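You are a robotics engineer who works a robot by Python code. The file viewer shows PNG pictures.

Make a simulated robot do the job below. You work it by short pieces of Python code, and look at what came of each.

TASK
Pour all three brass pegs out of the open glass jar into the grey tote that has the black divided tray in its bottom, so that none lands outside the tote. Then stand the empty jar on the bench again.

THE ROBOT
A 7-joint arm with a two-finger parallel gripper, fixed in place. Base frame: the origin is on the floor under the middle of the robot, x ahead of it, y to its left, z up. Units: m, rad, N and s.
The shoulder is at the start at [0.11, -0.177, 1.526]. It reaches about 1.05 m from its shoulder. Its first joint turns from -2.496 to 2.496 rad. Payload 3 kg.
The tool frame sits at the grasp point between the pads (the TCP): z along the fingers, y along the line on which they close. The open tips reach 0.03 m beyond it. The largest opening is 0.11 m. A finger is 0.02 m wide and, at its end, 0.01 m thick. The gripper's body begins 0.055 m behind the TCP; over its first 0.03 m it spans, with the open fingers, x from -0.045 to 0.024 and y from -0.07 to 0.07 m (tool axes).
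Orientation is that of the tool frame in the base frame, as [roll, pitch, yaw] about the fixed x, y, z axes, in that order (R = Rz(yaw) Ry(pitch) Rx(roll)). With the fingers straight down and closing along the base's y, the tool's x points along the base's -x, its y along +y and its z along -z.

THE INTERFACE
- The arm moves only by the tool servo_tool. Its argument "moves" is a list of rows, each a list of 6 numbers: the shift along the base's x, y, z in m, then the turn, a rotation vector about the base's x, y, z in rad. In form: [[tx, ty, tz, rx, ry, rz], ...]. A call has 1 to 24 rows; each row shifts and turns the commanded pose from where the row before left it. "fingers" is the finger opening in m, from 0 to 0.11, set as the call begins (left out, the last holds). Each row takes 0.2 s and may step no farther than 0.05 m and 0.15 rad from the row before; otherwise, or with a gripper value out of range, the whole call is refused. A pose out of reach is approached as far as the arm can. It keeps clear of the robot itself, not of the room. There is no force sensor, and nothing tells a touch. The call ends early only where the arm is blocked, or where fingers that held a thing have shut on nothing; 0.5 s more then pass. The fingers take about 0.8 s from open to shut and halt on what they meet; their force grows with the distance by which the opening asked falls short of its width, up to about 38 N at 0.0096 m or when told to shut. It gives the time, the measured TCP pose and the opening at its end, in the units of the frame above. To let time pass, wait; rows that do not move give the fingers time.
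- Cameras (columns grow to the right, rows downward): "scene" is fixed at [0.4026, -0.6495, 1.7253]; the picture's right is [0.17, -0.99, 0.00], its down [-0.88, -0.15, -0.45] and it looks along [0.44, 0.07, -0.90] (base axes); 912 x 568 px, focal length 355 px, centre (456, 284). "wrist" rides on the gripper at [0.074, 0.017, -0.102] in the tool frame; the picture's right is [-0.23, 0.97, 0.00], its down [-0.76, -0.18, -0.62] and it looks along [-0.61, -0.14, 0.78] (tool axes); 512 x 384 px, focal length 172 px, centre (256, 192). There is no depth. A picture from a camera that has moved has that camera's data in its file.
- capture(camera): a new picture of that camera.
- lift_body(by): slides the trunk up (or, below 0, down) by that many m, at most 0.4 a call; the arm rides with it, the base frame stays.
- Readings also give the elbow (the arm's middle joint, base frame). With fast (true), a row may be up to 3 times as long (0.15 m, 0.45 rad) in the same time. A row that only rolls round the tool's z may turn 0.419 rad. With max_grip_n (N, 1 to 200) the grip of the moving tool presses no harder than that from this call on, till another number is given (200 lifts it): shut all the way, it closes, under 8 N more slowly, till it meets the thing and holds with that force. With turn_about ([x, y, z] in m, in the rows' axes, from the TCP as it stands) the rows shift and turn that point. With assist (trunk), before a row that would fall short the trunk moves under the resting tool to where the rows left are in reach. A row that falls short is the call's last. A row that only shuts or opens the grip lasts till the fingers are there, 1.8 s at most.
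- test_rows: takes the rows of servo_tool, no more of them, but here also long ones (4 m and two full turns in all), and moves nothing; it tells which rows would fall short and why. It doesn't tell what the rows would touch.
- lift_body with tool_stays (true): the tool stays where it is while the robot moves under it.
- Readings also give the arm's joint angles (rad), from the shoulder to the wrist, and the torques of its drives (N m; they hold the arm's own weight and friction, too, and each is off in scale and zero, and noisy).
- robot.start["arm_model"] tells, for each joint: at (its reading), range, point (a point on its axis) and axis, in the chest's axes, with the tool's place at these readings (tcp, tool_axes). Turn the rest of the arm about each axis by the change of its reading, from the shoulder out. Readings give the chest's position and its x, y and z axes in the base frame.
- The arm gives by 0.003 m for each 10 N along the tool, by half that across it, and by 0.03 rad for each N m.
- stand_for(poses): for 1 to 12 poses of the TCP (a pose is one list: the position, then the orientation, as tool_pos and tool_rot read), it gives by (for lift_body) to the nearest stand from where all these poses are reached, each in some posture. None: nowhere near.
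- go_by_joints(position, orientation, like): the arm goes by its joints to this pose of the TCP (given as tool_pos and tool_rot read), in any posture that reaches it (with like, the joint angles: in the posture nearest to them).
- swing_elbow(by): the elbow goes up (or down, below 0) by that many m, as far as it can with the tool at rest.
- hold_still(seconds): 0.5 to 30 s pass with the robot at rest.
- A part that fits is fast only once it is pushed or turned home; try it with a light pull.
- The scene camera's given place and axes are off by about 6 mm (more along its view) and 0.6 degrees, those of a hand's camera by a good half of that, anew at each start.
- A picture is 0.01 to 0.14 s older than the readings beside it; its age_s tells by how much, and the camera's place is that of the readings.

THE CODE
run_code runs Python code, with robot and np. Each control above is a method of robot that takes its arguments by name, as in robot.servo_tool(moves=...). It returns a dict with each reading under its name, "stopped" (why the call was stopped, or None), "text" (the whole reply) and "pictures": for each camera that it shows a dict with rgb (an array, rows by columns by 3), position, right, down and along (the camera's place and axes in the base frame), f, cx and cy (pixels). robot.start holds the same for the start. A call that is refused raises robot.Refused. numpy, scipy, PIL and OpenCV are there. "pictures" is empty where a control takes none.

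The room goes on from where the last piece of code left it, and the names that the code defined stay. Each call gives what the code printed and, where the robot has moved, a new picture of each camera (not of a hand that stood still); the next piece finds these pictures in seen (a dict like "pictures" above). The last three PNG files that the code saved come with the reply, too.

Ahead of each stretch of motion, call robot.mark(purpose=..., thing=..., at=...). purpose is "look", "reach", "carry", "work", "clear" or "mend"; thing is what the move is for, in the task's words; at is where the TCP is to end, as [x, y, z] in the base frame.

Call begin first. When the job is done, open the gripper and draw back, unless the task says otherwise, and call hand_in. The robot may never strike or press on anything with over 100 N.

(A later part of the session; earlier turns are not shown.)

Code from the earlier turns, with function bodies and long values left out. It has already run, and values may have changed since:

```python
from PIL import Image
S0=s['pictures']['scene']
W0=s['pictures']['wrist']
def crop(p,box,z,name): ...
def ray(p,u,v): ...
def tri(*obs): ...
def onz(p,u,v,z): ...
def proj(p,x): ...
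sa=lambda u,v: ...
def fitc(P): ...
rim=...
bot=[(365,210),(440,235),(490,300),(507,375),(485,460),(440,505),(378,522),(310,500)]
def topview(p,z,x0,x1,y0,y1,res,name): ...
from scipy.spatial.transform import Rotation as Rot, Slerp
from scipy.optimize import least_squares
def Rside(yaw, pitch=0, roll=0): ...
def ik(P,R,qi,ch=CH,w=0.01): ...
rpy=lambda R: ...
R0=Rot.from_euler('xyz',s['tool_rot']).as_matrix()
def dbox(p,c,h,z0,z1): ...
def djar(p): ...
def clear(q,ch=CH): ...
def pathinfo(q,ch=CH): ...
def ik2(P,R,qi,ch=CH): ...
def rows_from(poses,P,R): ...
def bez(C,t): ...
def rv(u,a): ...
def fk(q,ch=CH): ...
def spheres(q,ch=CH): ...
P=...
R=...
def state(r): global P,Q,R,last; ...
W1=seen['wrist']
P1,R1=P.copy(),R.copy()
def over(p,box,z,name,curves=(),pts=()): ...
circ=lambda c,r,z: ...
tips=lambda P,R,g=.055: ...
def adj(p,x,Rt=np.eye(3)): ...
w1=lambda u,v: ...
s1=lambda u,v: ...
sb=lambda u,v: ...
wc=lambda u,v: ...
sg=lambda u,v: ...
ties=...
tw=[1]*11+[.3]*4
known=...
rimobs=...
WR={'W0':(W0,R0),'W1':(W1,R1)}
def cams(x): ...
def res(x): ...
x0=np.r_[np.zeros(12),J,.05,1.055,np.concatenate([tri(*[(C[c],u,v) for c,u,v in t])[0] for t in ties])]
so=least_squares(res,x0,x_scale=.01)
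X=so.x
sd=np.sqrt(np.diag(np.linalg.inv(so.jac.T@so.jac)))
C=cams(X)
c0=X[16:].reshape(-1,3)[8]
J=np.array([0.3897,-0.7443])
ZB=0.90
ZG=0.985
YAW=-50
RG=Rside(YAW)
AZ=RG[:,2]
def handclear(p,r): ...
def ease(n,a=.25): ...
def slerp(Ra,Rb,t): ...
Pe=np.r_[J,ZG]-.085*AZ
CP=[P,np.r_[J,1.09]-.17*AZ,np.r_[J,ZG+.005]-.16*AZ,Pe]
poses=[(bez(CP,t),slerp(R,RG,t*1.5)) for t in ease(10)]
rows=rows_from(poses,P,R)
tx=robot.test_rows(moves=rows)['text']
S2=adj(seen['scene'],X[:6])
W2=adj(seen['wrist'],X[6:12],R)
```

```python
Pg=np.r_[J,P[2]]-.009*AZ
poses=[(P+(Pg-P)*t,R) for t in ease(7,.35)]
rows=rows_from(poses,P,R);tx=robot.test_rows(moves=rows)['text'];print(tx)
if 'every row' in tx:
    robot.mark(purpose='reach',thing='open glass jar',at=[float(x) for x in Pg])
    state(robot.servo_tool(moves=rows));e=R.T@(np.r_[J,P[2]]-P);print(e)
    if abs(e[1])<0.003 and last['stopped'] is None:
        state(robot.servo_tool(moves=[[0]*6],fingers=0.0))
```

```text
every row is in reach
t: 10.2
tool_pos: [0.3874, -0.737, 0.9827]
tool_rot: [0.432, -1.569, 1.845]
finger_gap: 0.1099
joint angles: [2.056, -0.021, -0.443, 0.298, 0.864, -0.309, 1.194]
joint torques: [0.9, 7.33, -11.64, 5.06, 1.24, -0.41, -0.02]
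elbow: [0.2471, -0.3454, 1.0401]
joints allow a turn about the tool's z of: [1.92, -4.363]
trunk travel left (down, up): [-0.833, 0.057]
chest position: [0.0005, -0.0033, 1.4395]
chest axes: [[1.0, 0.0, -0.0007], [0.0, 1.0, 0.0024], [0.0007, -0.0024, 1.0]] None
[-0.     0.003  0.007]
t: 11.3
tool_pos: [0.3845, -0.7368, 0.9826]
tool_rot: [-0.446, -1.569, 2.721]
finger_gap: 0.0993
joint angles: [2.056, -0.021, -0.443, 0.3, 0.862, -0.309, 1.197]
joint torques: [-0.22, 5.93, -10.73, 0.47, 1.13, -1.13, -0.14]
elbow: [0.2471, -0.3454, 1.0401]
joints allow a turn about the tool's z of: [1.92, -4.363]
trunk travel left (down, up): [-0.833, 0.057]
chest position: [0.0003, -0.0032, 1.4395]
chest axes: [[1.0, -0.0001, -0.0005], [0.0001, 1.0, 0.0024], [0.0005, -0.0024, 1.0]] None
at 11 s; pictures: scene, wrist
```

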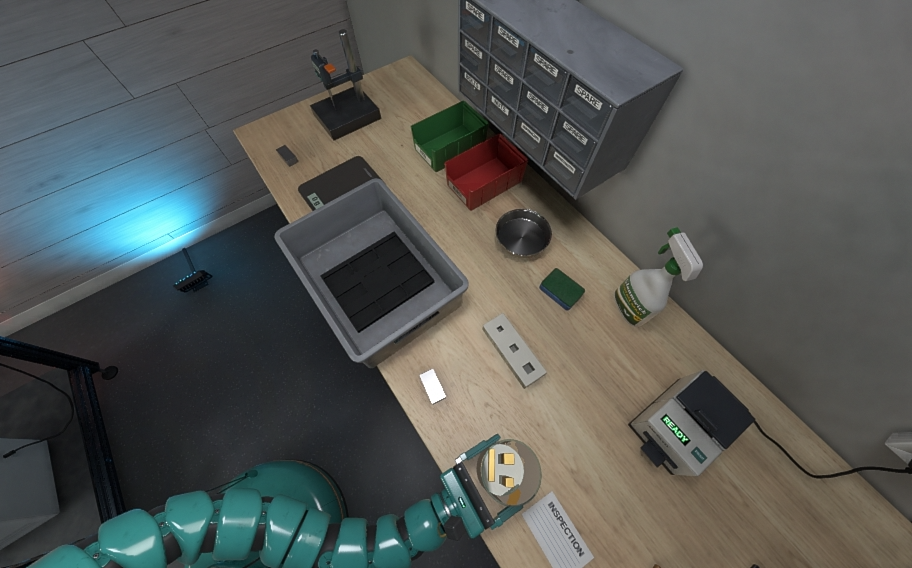

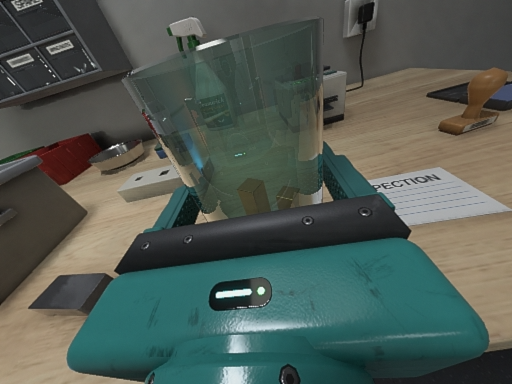

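```python
PG,RGm=P.copy(),R.copy();WG=seen['wrist']
TC=np.array([0.771,-0.377]);TL=np.array([.685,.728]);TS=np.array([.728,-.685])
tp=lambda l,s_,z:np.r_[TC+TL*l+TS*s_,z]
def jarpts(p,r):return [p+r@np.array([x,.05*np.cos(a),.009+.05*np.sin(a)]) for x in(-.083,0,.083) for a in np.linspace(0,2*np.pi,16,endpoint=False)]
def rimd(c):
    d=c[:2]-TC;l,s_=abs(d@TL),abs(d@TS)
    h=np.hypot(max(l-.205,0),max(s_-.155,0)) if (l>.18 or s_>.13) else min(.18-l,.13-s_)
    return np.hypot(h,max(c[2]-1.02,0))
Pe=tp(-.095,-.012,1.155)
CP=[P,P+[0,0,.17],P+[0.03,0.03,.21],tp(-.26,-.012,1.185),Pe]
sm=lambda t:(lambda u:u*u*(3-2*u))(min(1,max(0,t)))
n=20;us=ease(n,.25)
poses=[]
for k,t in enumerate(us):
    ro=-45*sm(((k+1)/n-.5)/.5)
    poses.append((bez(CP,t),slerp(R,Rside(-43),sm((t-.1)/.8))@Rot.from_euler('z',ro,degrees=True).as_matrix()))
q=Q.copy()
for p,r in poses:
    q,e=ik2(p,r,q);print(p,round(min(rimd(c) for c in jarpts(p,r)),3),round(min(rimd(c)-rr for c,rr in spheres(q)),3),q)
rows=rows_from(poses,P,R);a=np.array(rows);m1,m2=np.linalg.norm(a[:,:3],axis=1).max(),np.linalg.norm(a[:,3:],axis=1).max();print(m1,m2)
tx=robot.test_rows(moves=rows_from(poses+[(tp(-.075,-.012,1.11),Rside(-43,0,-140))],P,R))['text'];print(tx)
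```

```text
[ 0.3845 -0.7368  0.9928] 0.273 0.206 [ 2.0178 -0.0168 -0.443   0.3102  0.8484 -0.3052  1.246 ]
[ 0.3849 -0.7364  1.0102] 0.272 0.205 [ 1.9493 -0.0142 -0.443   0.3348  0.8123 -0.3051  1.3326]
[ 0.386  -0.7354  1.0335] 0.271 0.202 [ 1.865  -0.0103 -0.443   0.3652  0.7583 -0.3058  1.4438]
[ 0.3887 -0.7328  1.0606] 0.267 0.2 [ 1.7718 -0.0053 -0.443   0.3984  0.6881 -0.308   1.5683]
[ 0.3942 -0.7277  1.088 ] 0.26 0.197 [ 1.6782  0.0002 -0.443   0.4304  0.6105 -0.3123  1.689 ]
[ 0.4024 -0.72    1.1109] 0.249 0.195 [ 1.5932  0.0048 -0.443   0.4569  0.5404 -0.3168  1.7864]
[ 0.4135 -0.7098  1.1297] 0.235 0.192 [ 1.5104  0.0083 -0.443   0.4793  0.4771 -0.32    1.8653]
[ 0.4277 -0.6967  1.1448] 0.218 0.19 [ 1.4257  0.0107 -0.443   0.4983  0.4183 -0.3203  1.9301]
[ 0.4449 -0.6808  1.1566] 0.198 0.189 [ 1.3366  0.0122 -0.443   0.5142  0.3615 -0.3168  1.9848]
[ 0.4652 -0.6622  1.1652] 0.174 0.174 [ 1.2421  0.013  -0.443   0.5268  0.304  -0.3084  2.0331]
[ 0.4883 -0.6409  1.1711] 0.149 0.157 [ 1.1427  0.0138 -0.443   0.5354  0.2428 -0.2944  2.0571]
[ 0.5139 -0.6171  1.1745] 0.123 0.137 [ 1.0407  0.0151 -0.443   0.5395  0.175  -0.2746  2.0456]
[ 0.5416 -0.5911  1.1757] 0.098 0.118 [ 0.9394  0.0177 -0.443   0.538   0.0967 -0.2491  2.014 ]
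[ 0.571  -0.5634  1.175 ] 0.075 0.103 [ 0.8436  0.022  -0.443   0.5305  0.0014 -0.2187  1.9806]
[ 0.6014 -0.5342  1.1725] 0.058 0.093 [ 0.7576  0.0286 -0.443   0.5163 -0.1229 -0.1848  1.9693]
[ 0.6322 -0.5041  1.1684] 0.052 0.089 [ 0.6853  0.0377 -0.443   0.4954 -0.3007 -0.1498  2.0165]
[ 0.6581 -0.4783  1.1639] 0.052 0.081 [ 0.6363  0.0474 -0.443   0.4726 -0.5286 -0.1224  2.1307]
[ 0.6773 -0.4587  1.1599] 0.06 0.074 [ 0.6071  0.0559 -0.443   0.4525 -0.769  -0.1064  2.2821]
[ 0.6902 -0.4453  1.1568] 0.068 0.069 [ 0.591   0.0622 -0.443   0.4376 -0.9692 -0.0994  2.4241]
[ 0.6972 -0.4379  1.155 ] 0.073 0.067 [ 0.5834  0.0659 -0.443   0.4289 -1.0887 -0.0973  2.5233]
0.04322201926737651 0.11649036225958445
every row is in reach
at 11 s; pictures: scene, wrist
```

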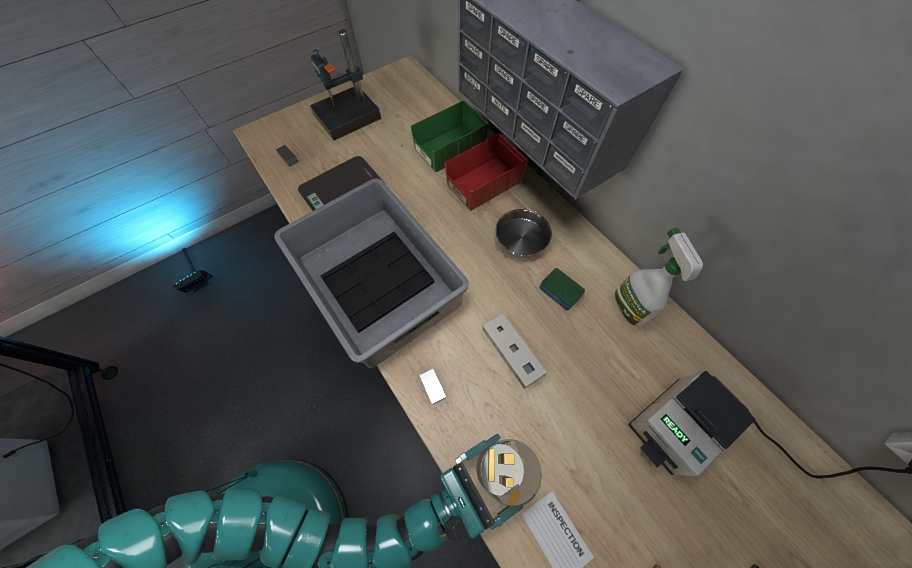

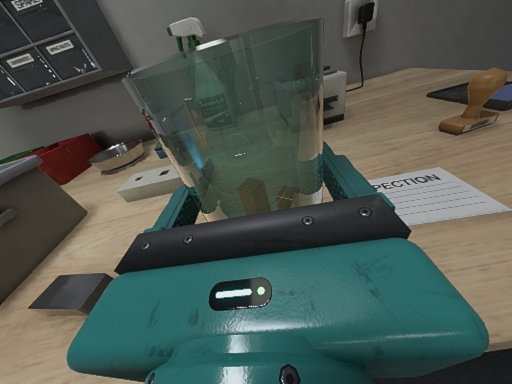

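```python
n=23;us=ease(n,.3)
poses=[]
for k,t in enumerate(us):
    ro=-45*sm(((k+1)/n-.5)/.5)
    poses.append((bez(CP,t),slerp(R,Rside(-43),sm((t-.1)/.8))@Rot.from_euler('z',ro,degrees=True).as_matrix()))
rows=rows_from(poses,P,R);tx=robot.test_rows(moves=rows)['text'];print(tx)
if 'every row' in tx:
    robot.mark(purpose='carry',thing='open glass jar',at=[float(x) for x in Pe])
    state(robot.servo_tool(moves=rows));print(P-Pe,Rot.from_matrix(R@poses[-1][1].T).as_rotvec())
```

```text
every row is in reach
t: 16.9
tool_pos: [0.6983, -0.4377, 1.1549]
tool_rot: [1.57, -0.787, 0.821]
finger_gap: 0.0993
joint angles: [0.756, 0.03, -0.607, 0.401, -0.826, -0.037, 1.967]
joint torques: [1.07, 27.53, -10.47, 10.79, 0.07, 7.64, -0.2]
elbow: [0.3739, -0.123, 1.1386]
joints allow a turn about the tool's z of: [1.396, -6.283]
trunk travel left (down, up): [-0.833, 0.057]
chest position: [0.0032, -0.0032, 1.4403]
chest axes: [[1.0, -0.0001, -0.0021], [0.0001, 1.0, 0.002], [0.0021, -0.002, 1.0]] None
[ 0.0011  0.0002 -0.0001] [ 0.0008 -0.0015  0.0001]
at 17 s; pictures: scene, wrist
```

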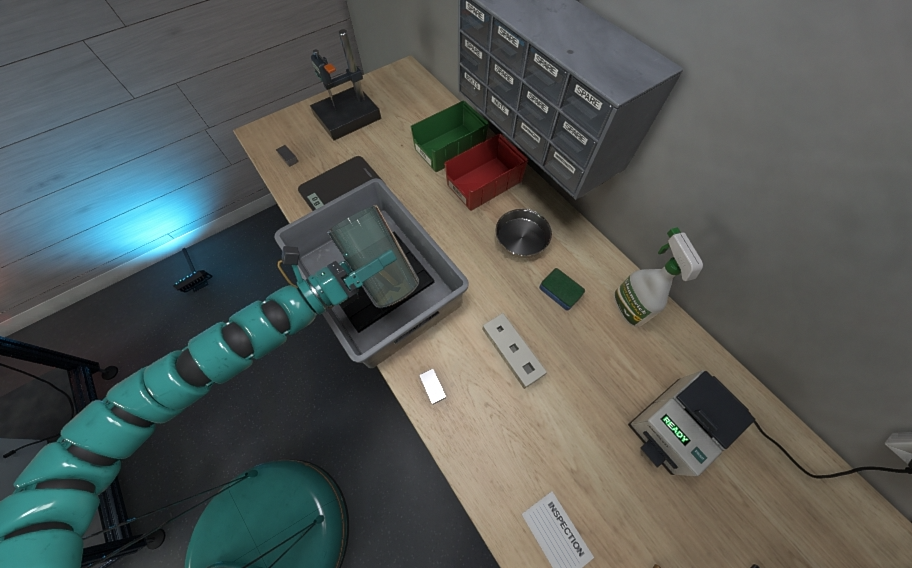

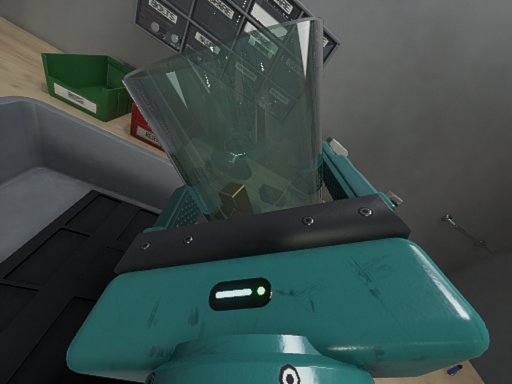

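```python
angs=[49,56,64,72,80,87,93,98,102,105,108,111,114,117,120,123,126,129,132,134,135]
poses=[]
for a in angs:
    poses.append((tp(-.094+.019*sm((a-85)/50),-.011+.006*sm((a-45)/55),1.155-.047*sm((a-45)/58)),Rside(-43,0,-a)))
q=Q.copy();cl=[]
for p,r in poses:
    q,e=ik2(p,r,q);cl.append((min(rimd(c) for c in jarpts(p,r)),min(rimd(c)-rr for c,rr in spheres(q))))
print(np.min(cl,0))
rows=rows_from(poses,P,R)+[[0]*6]*3;tx=robot.test_rows(moves=rows)['text'];print(tx)
if 'every row' in tx and np.min(cl)>0.015:
    robot.mark(purpose='work',thing='three brass pegs, poured from the jar into the grey tote',at=[float(x) for x in poses[-1][0]])
    state(robot.servo_tool(moves=rows))
```

```text
[0.0427 0.0197]
every row is in reach
t: 21.7
tool_pos: [0.7162, -0.4282, 1.1072]
tool_rot: [1.573, 0.781, 0.824]
finger_gap: 0.0993
joint angles: [0.525, 0.079, -0.333, 0.389, -1.484, -0.106, 1.581]
joint torques: [0.61, 21.41, -6.1, 12.09, -0.49, 3.39, -0.04]
elbow: [0.3593, -0.1547, 1.0649]
joints allow a turn about the tool's z of: [1.396, -5.411]
trunk travel left (down, up): [-0.833, 0.057]
chest position: [0.0028, -0.003, 1.4404]
chest axes: [[1.0, 0.0, -0.0018], [0.0, 1.0, 0.0018], [0.0018, -0.0018, 1.0]] None
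at 22 s; pictures: scene, wrist
```

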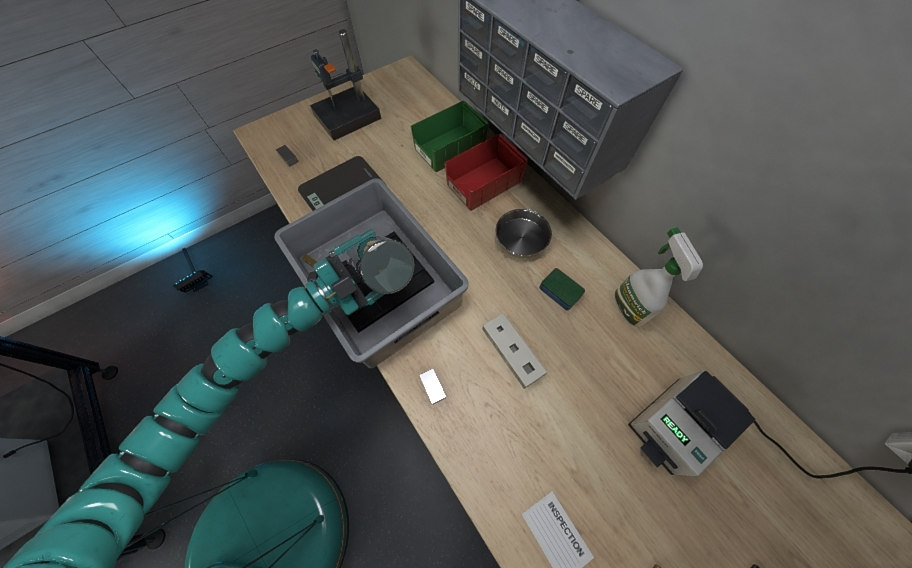

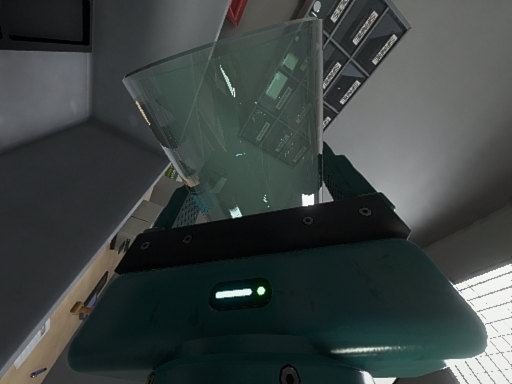

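```python
def cropg(p,box,z,name,g=0.65):
    im=Image.fromarray((255*(p['rgb']/255.)**g).astype('u1')).crop(box);im.resize((im.width*z,im.height*z),Image.BICUBIC).save(name)
cropg(seen['scene'],(270,180,470,370),6,'a.png');cropg(seen['wrist'],(0,0,360,260),3,'b.png')
```

```text
at 22 s; pictures: a.png, b.png
```

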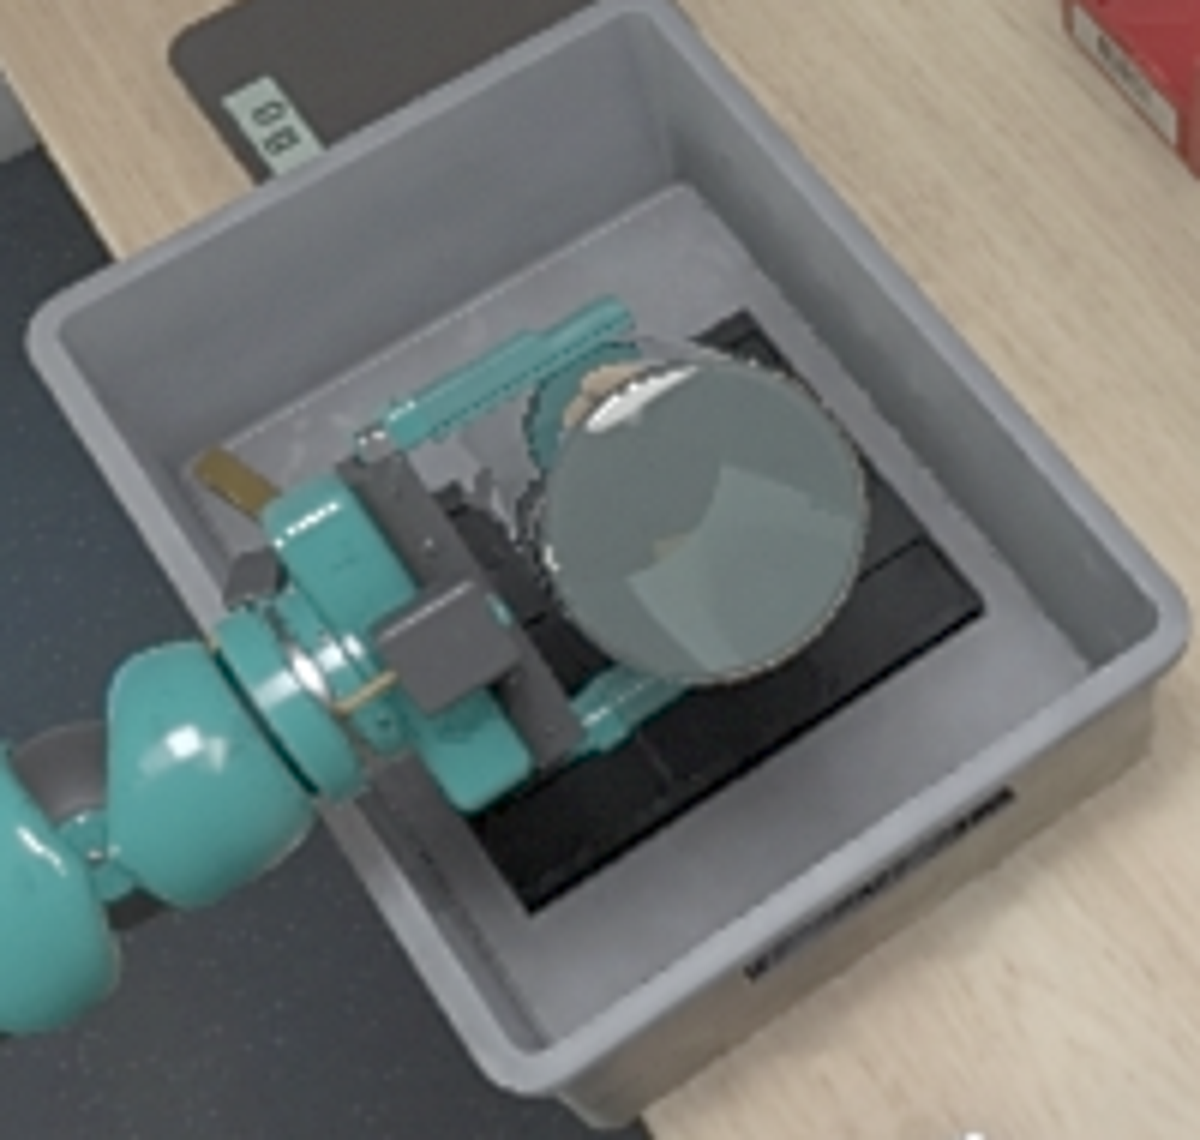

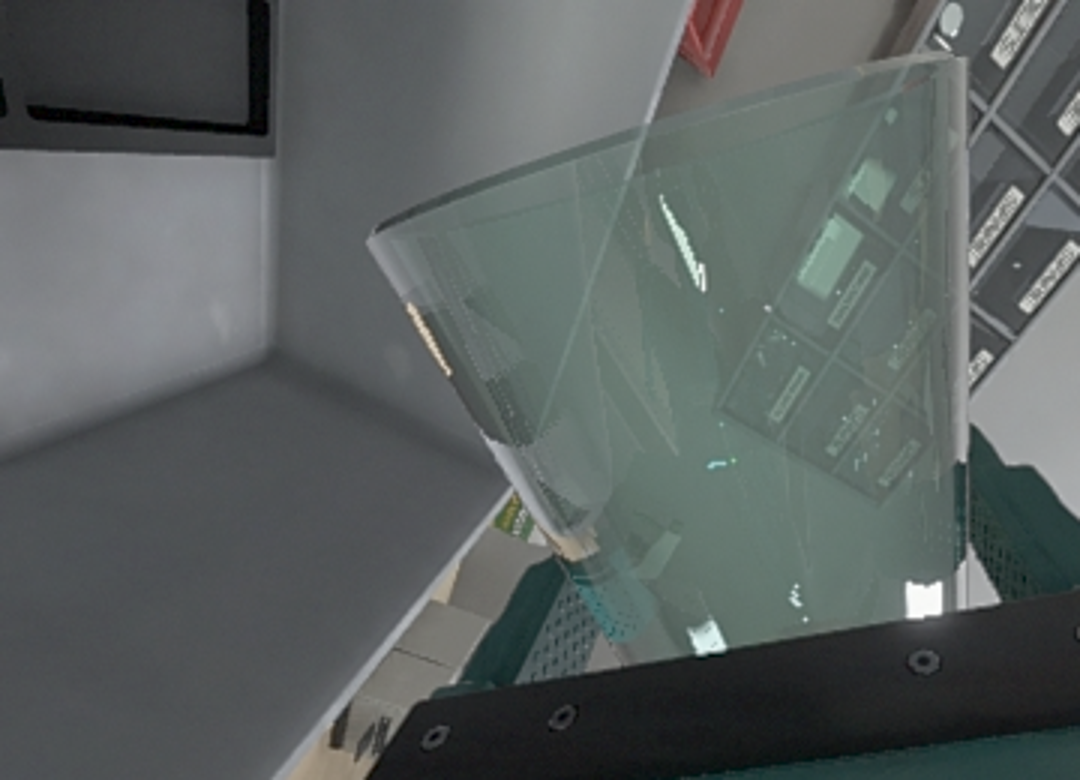

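```python
Pe=PG+[0,0,.03]
CP=[P,P+[-.005,-.005,.10],tp(-.2,-.012,1.22),PG+[0.01,0.01,.21],Pe]
n=24;us=ease(n,.3);ur=np.r_[ease(20,.2),np.ones(4)]
poses=[]
for t,w_ in zip(us,ur):
    poses.append((bez(CP,t),slerp(R@Rot.from_euler('z',135,degrees=True).as_matrix(),RGm,sm(t))@Rot.from_euler('z',-135*(1-w_),degrees=True).as_matrix()))
q=Q.copy();cl=[]
for p,r in poses:
    q,e=ik2(p,r,q);cl.append((min(rimd(c) for c in jarpts(p,r)),min(rimd(c)-rr for c,rr in spheres(q)),min(c[2] for c in jarpts(p,r))-ZB))
print(np.array(cl).T)
rows=rows_from(poses,P,R);a=np.array(rows);m1,m2=np.linalg.norm(a[:,:3],axis=1).max(),np.linalg.norm(a[:,3:],axis=1).max();print(m1,m2)
tx=robot.test_rows(moves=rows)['text'];print(tx)
if 'every row' in tx and np.min(cl)>0.018 and np.min(cl,0)[0]>.035 and m1<.05 and m2<.15:
    robot.mark(purpose='carry',thing='empty glass jar',at=[float(x) for x in PG])
    state(robot.servo_tool(moves=rows));print(P-Pe,Rot.from_matrix(R@RGm.T).as_rotvec())
```

```text
[[0.0829 0.0864 0.0934 0.105  0.1071 0.1066 0.1054 0.1034 0.1028 0.1048
  0.1105 0.1203 0.1338 0.1502 0.1683 0.187  0.2052 0.2245 0.2416 0.2544
  0.2642 0.2696 0.2721 0.273 ]
 [0.0274 0.0351 0.0402 0.0465 0.0545 0.0636 0.0725 0.08   0.0829 0.0853
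  0.0888 0.0924 0.1002 0.1125 0.1286 0.1471 0.1666 0.1851 0.1998 0.21
  0.2163 0.22   0.2218 0.2229]
 [0.1188 0.1282 0.1417 0.1595 0.1797 0.2013 0.2228 0.2226 0.2184 0.2131
  0.2067 0.1992 0.1907 0.1812 0.1704 0.1583 0.1445 0.1274 0.108  0.0878
  0.0678 0.0508 0.0378 0.0295]]
0.03821347764580915 0.13742112421171793
every row is in reach
t: 27.5
tool_pos: [0.3838, -0.7367, 1.0113]
tool_rot: [1.174, -1.563, 1.099]
finger_gap: 0.0993
joint angles: [1.716, 0.019, -0.304, 0.361, 1.021, -0.258, 1.485]
joint torques: [0.01, 15.7, -10.92, 11.31, 1.59, -0.35, 0.0]
elbow: [0.2237, -0.3387, 1.0214]
joints allow a turn about the tool's z of: [1.92, -4.712]
trunk travel left (down, up): [-0.833, 0.057]
chest position: [0.001, -0.0049, 1.4407]
chest axes: [[1.0, 0.0, -0.0008], [0.0, 1.0, 0.0028], [0.0008, -0.0028, 1.0]] None
[-0.0007  0.0001 -0.0013] [-0.0062  0.0052 -0.002 ]
at 28 s; pictures: scene, wrist
```

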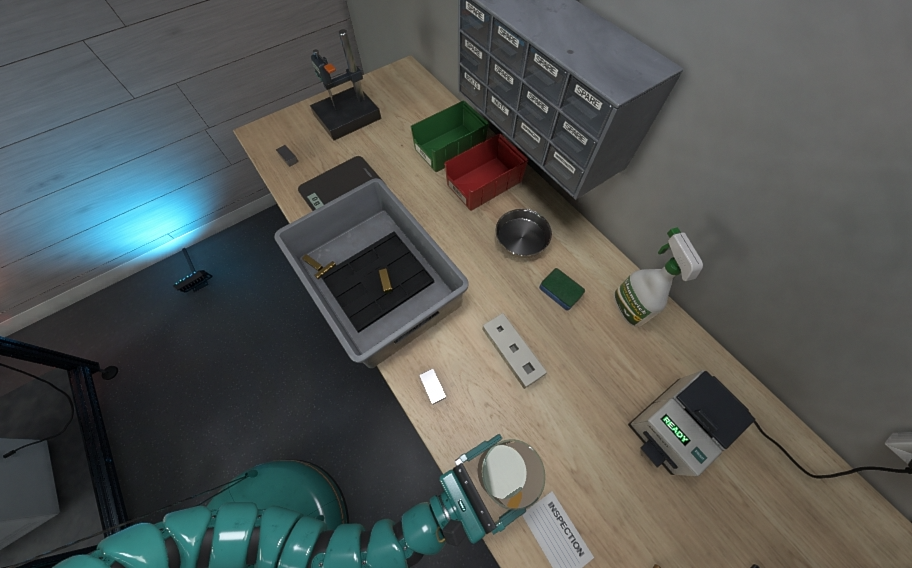

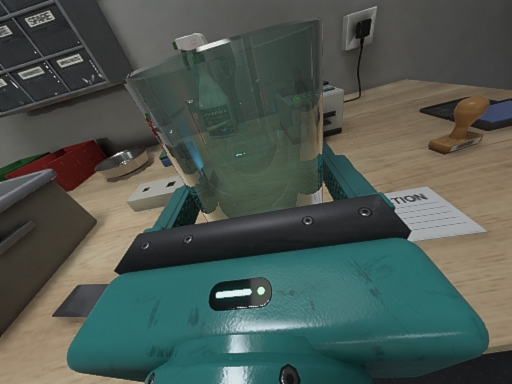

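```python
cropg(seen['scene'],(285,225,445,340),7,'a.png')
a=np.vstack([WG['rgb'][5:125,110:340],seen['wrist']['rgb'][5:125,110:340]])
Image.fromarray(a).resize((230*5,240*5),Image.BICUBIC).save('b.png')
```

```text
at 28 s; pictures: a.png, b.png
```

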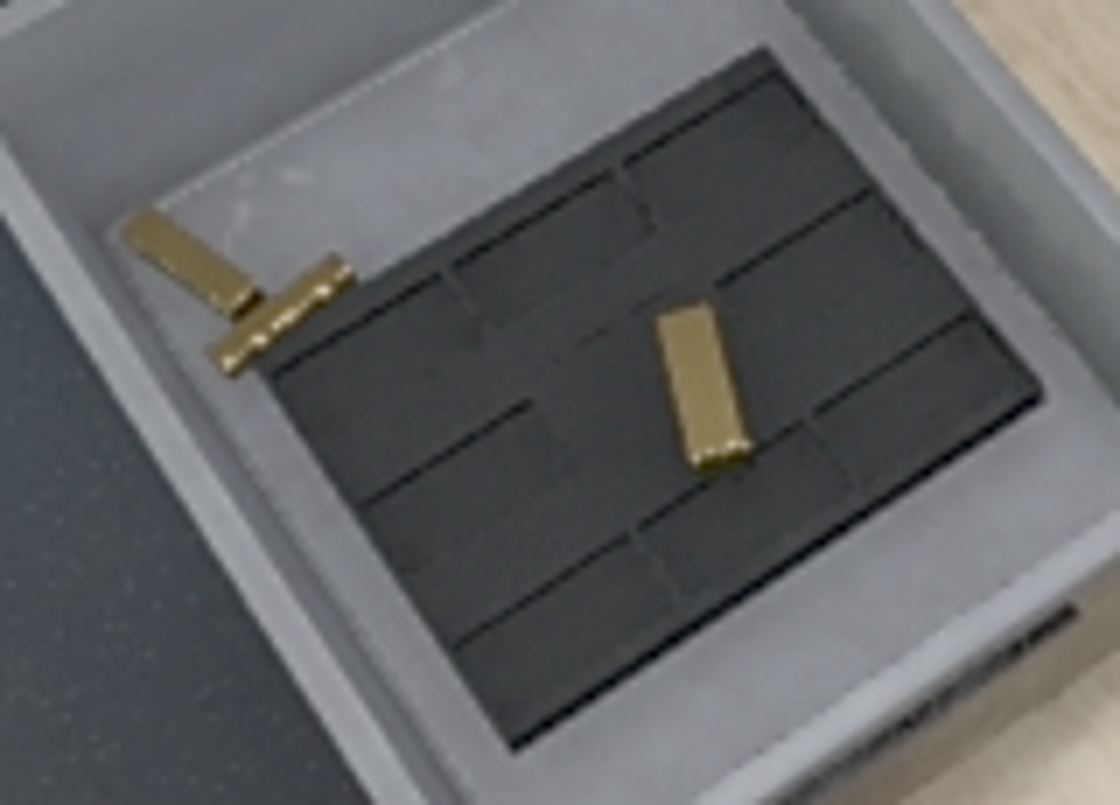

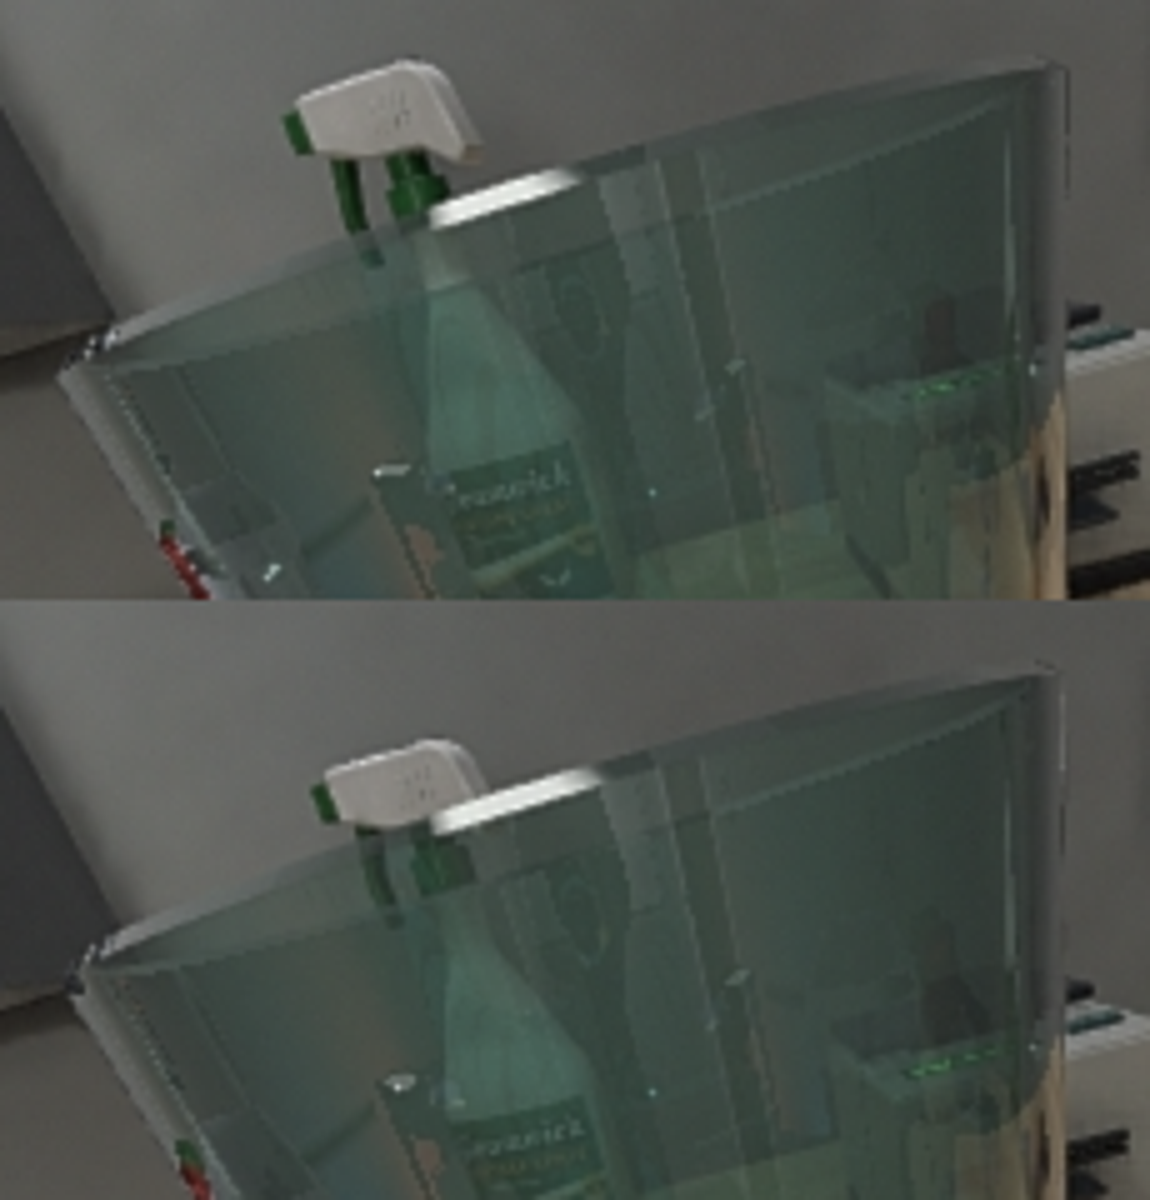

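```python
Pe=PG+[0,0,0.0]
Rt=RGm@Rot.from_euler('y',0.01).as_matrix()
poses=[(P+(Pe-P)*t,slerp(R,Rt,t*1.5)) for t in (.2,.48,.72,.87,.95,1)]
robot.mark(purpose='carry',thing='empty glass jar',at=[float(x) for x in Pe])
state(robot.servo_tool(moves=rows_from(poses,P,R)));print(P-Pe,Rot.from_matrix(RGm.T@R).as_rotvec())
```

```text
t: 29.0
tool_pos: [0.385, -0.7389, 0.9837]
tool_rot: [0.153, -1.566, 2.123]
finger_gap: 0.0993
joint angles: [1.759, 0.024, -0.295, 0.325, 1.15, -0.251, 1.339]
joint torques: [0.71, 16.71, -11.62, 11.05, 1.63, -1.1, -0.04]
elbow: [0.2193, -0.3425, 1.0134]
joints allow a turn about the tool's z of: [1.92, -4.363]
trunk travel left (down, up): [-0.833, 0.057]
chest position: [0.001, -0.0049, 1.4407]
chest axes: [[1.0, 0.0, -0.0008], [0.0, 1.0, 0.0028], [0.0008, -0.0028, 1.0]] None
[ 0.0005 -0.0021  0.0011] [ 0.001   0.0031 -0.0015]
at 29 s; pictures: scene, wrist
```

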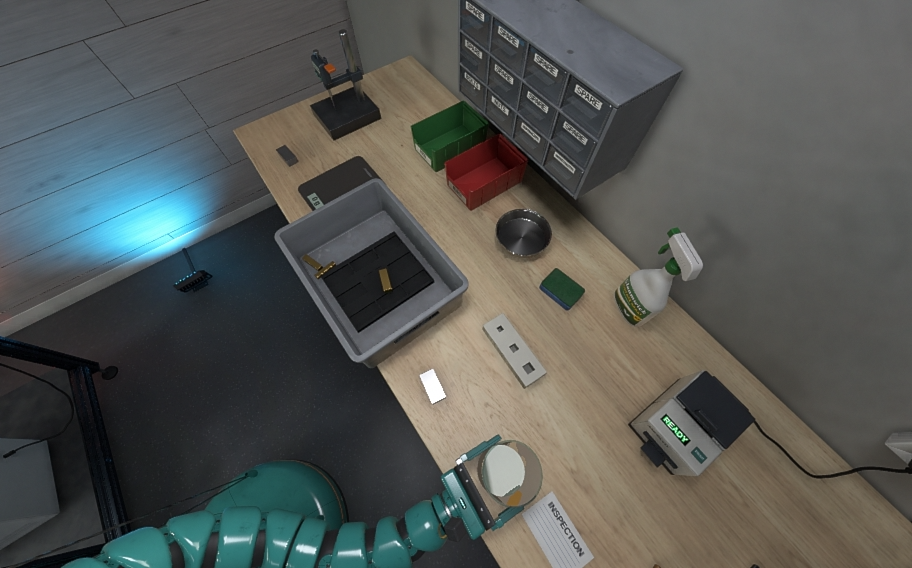

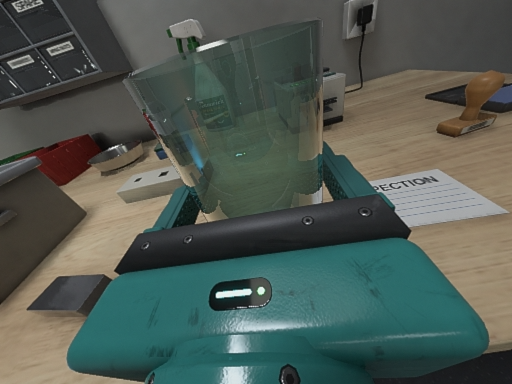

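```python
state(robot.servo_tool(moves=[[0,0,-.002,0,0,0]]))
if P[2]<0.9837:
    Az=R[:,2].copy();Az[2]=0
    Pe=P-.125*Az+[0,0,.025]
    robot.mark(purpose='clear',thing='empty glass jar',at=[float(x) for x in Pe])
    state(robot.servo_tool(moves=[[0]*6],fingers=0.11))
    CP=[P,P-.07*Az+[0,0,.002],Pe]
    rows=rows_from([(bez(CP,t),R) for t in ease(9,.4)],P,R)
    tx=robot.test_rows(moves=rows)['text'];print(tx)
    if last['finger_gap']>0.108 and 'every row' in tx:
        state(robot.servo_tool(moves=rows))
```

```text
t: 29.5
tool_pos: [0.3843, -0.7381, 0.9827]
tool_rot: [-0.024, -1.565, 2.299]
finger_gap: 0.0993
joint angles: [1.761, 0.026, -0.295, 0.323, 1.154, -0.251, 1.333]
joint torques: [-0.29, 12.92, -9.84, 7.34, 1.23, -1.23, 0.02]
elbow: [0.2211, -0.3428, 1.0127]
joints allow a turn about the tool's z of: [1.92, -4.363]
trunk travel left (down, up): [-0.833, 0.057]
chest position: [0.0008, -0.0044, 1.4408]
chest axes: [[1.0, 0.0, -0.0007], [0.0, 1.0, 0.0025], [0.0007, -0.0025, 1.0]] None
t: 30.3
tool_pos: [0.3862, -0.7391, 0.9823]
tool_rot: [0.142, -1.562, 2.131]
finger_gap: 0.1099
joint angles: [1.766, 0.026, -0.295, 0.319, 1.168, -0.251, 1.314]
joint torques: [0.9, 10.42, -8.4, 5.5, 1.1, -0.21, -0.08]
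elbow: [0.2183, -0.3463, 1.0156]
joints allow a turn about the tool's z of: [1.92, -4.363]
trunk travel left (down, up): [-0.833, 0.057]
chest position: [0.0008, -0.0045, 1.4407]
chest axes: [[1.0, 0.0001, -0.0007], [0.0, 1.0, 0.0025], [0.0007, -0.0025, 1.0]] None
every row is in reach
t: 32.5
tool_pos: [0.3038, -0.6401, 1.0071]
tool_rot: [0.058, -1.56, 2.217]
finger_gap: 0.1099
joint angles: [1.785, -0.091, -0.262, 0.469, 1.082, -0.358, 1.562]
joint torques: [0.83, 7.25, -5.71, 5.86, 1.47, 0.15, -0.05]
elbow: [0.1991, -0.2468, 1.0063]
joints allow a turn about the tool's z of: [1.745, -4.712]
trunk travel left (down, up): [-0.833, 0.057]
chest position: [0.0012, -0.002, 1.4398]
chest axes: [[1.0, 0.0, -0.0005], [0.0, 1.0, 0.0019], [0.0005, -0.0019, 1.0]] None
at 33 s; pictures: scene, wrist
```

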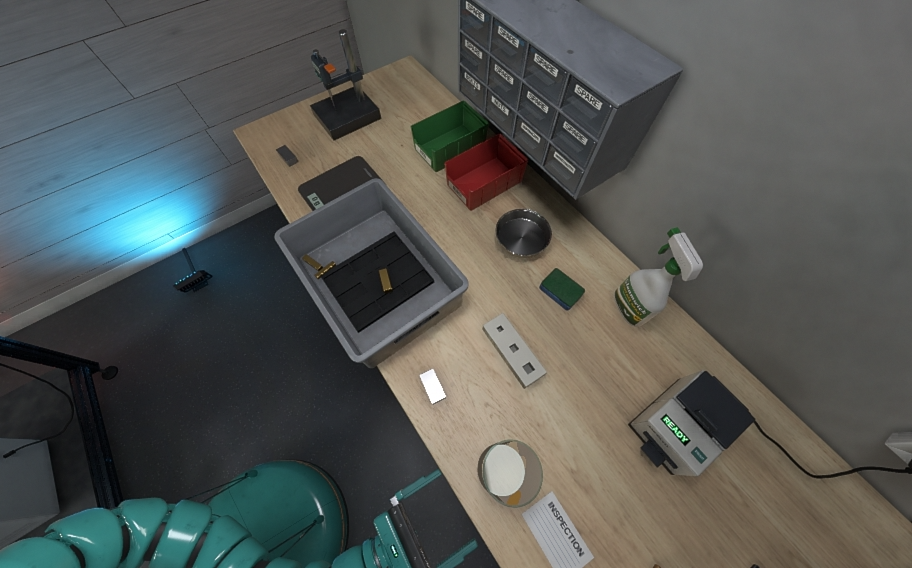

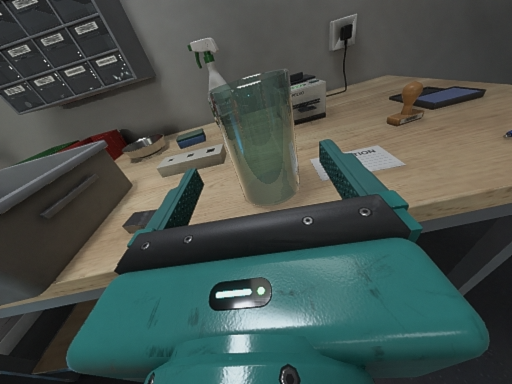

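Request:
hand_in()

```text
Handed in.
```

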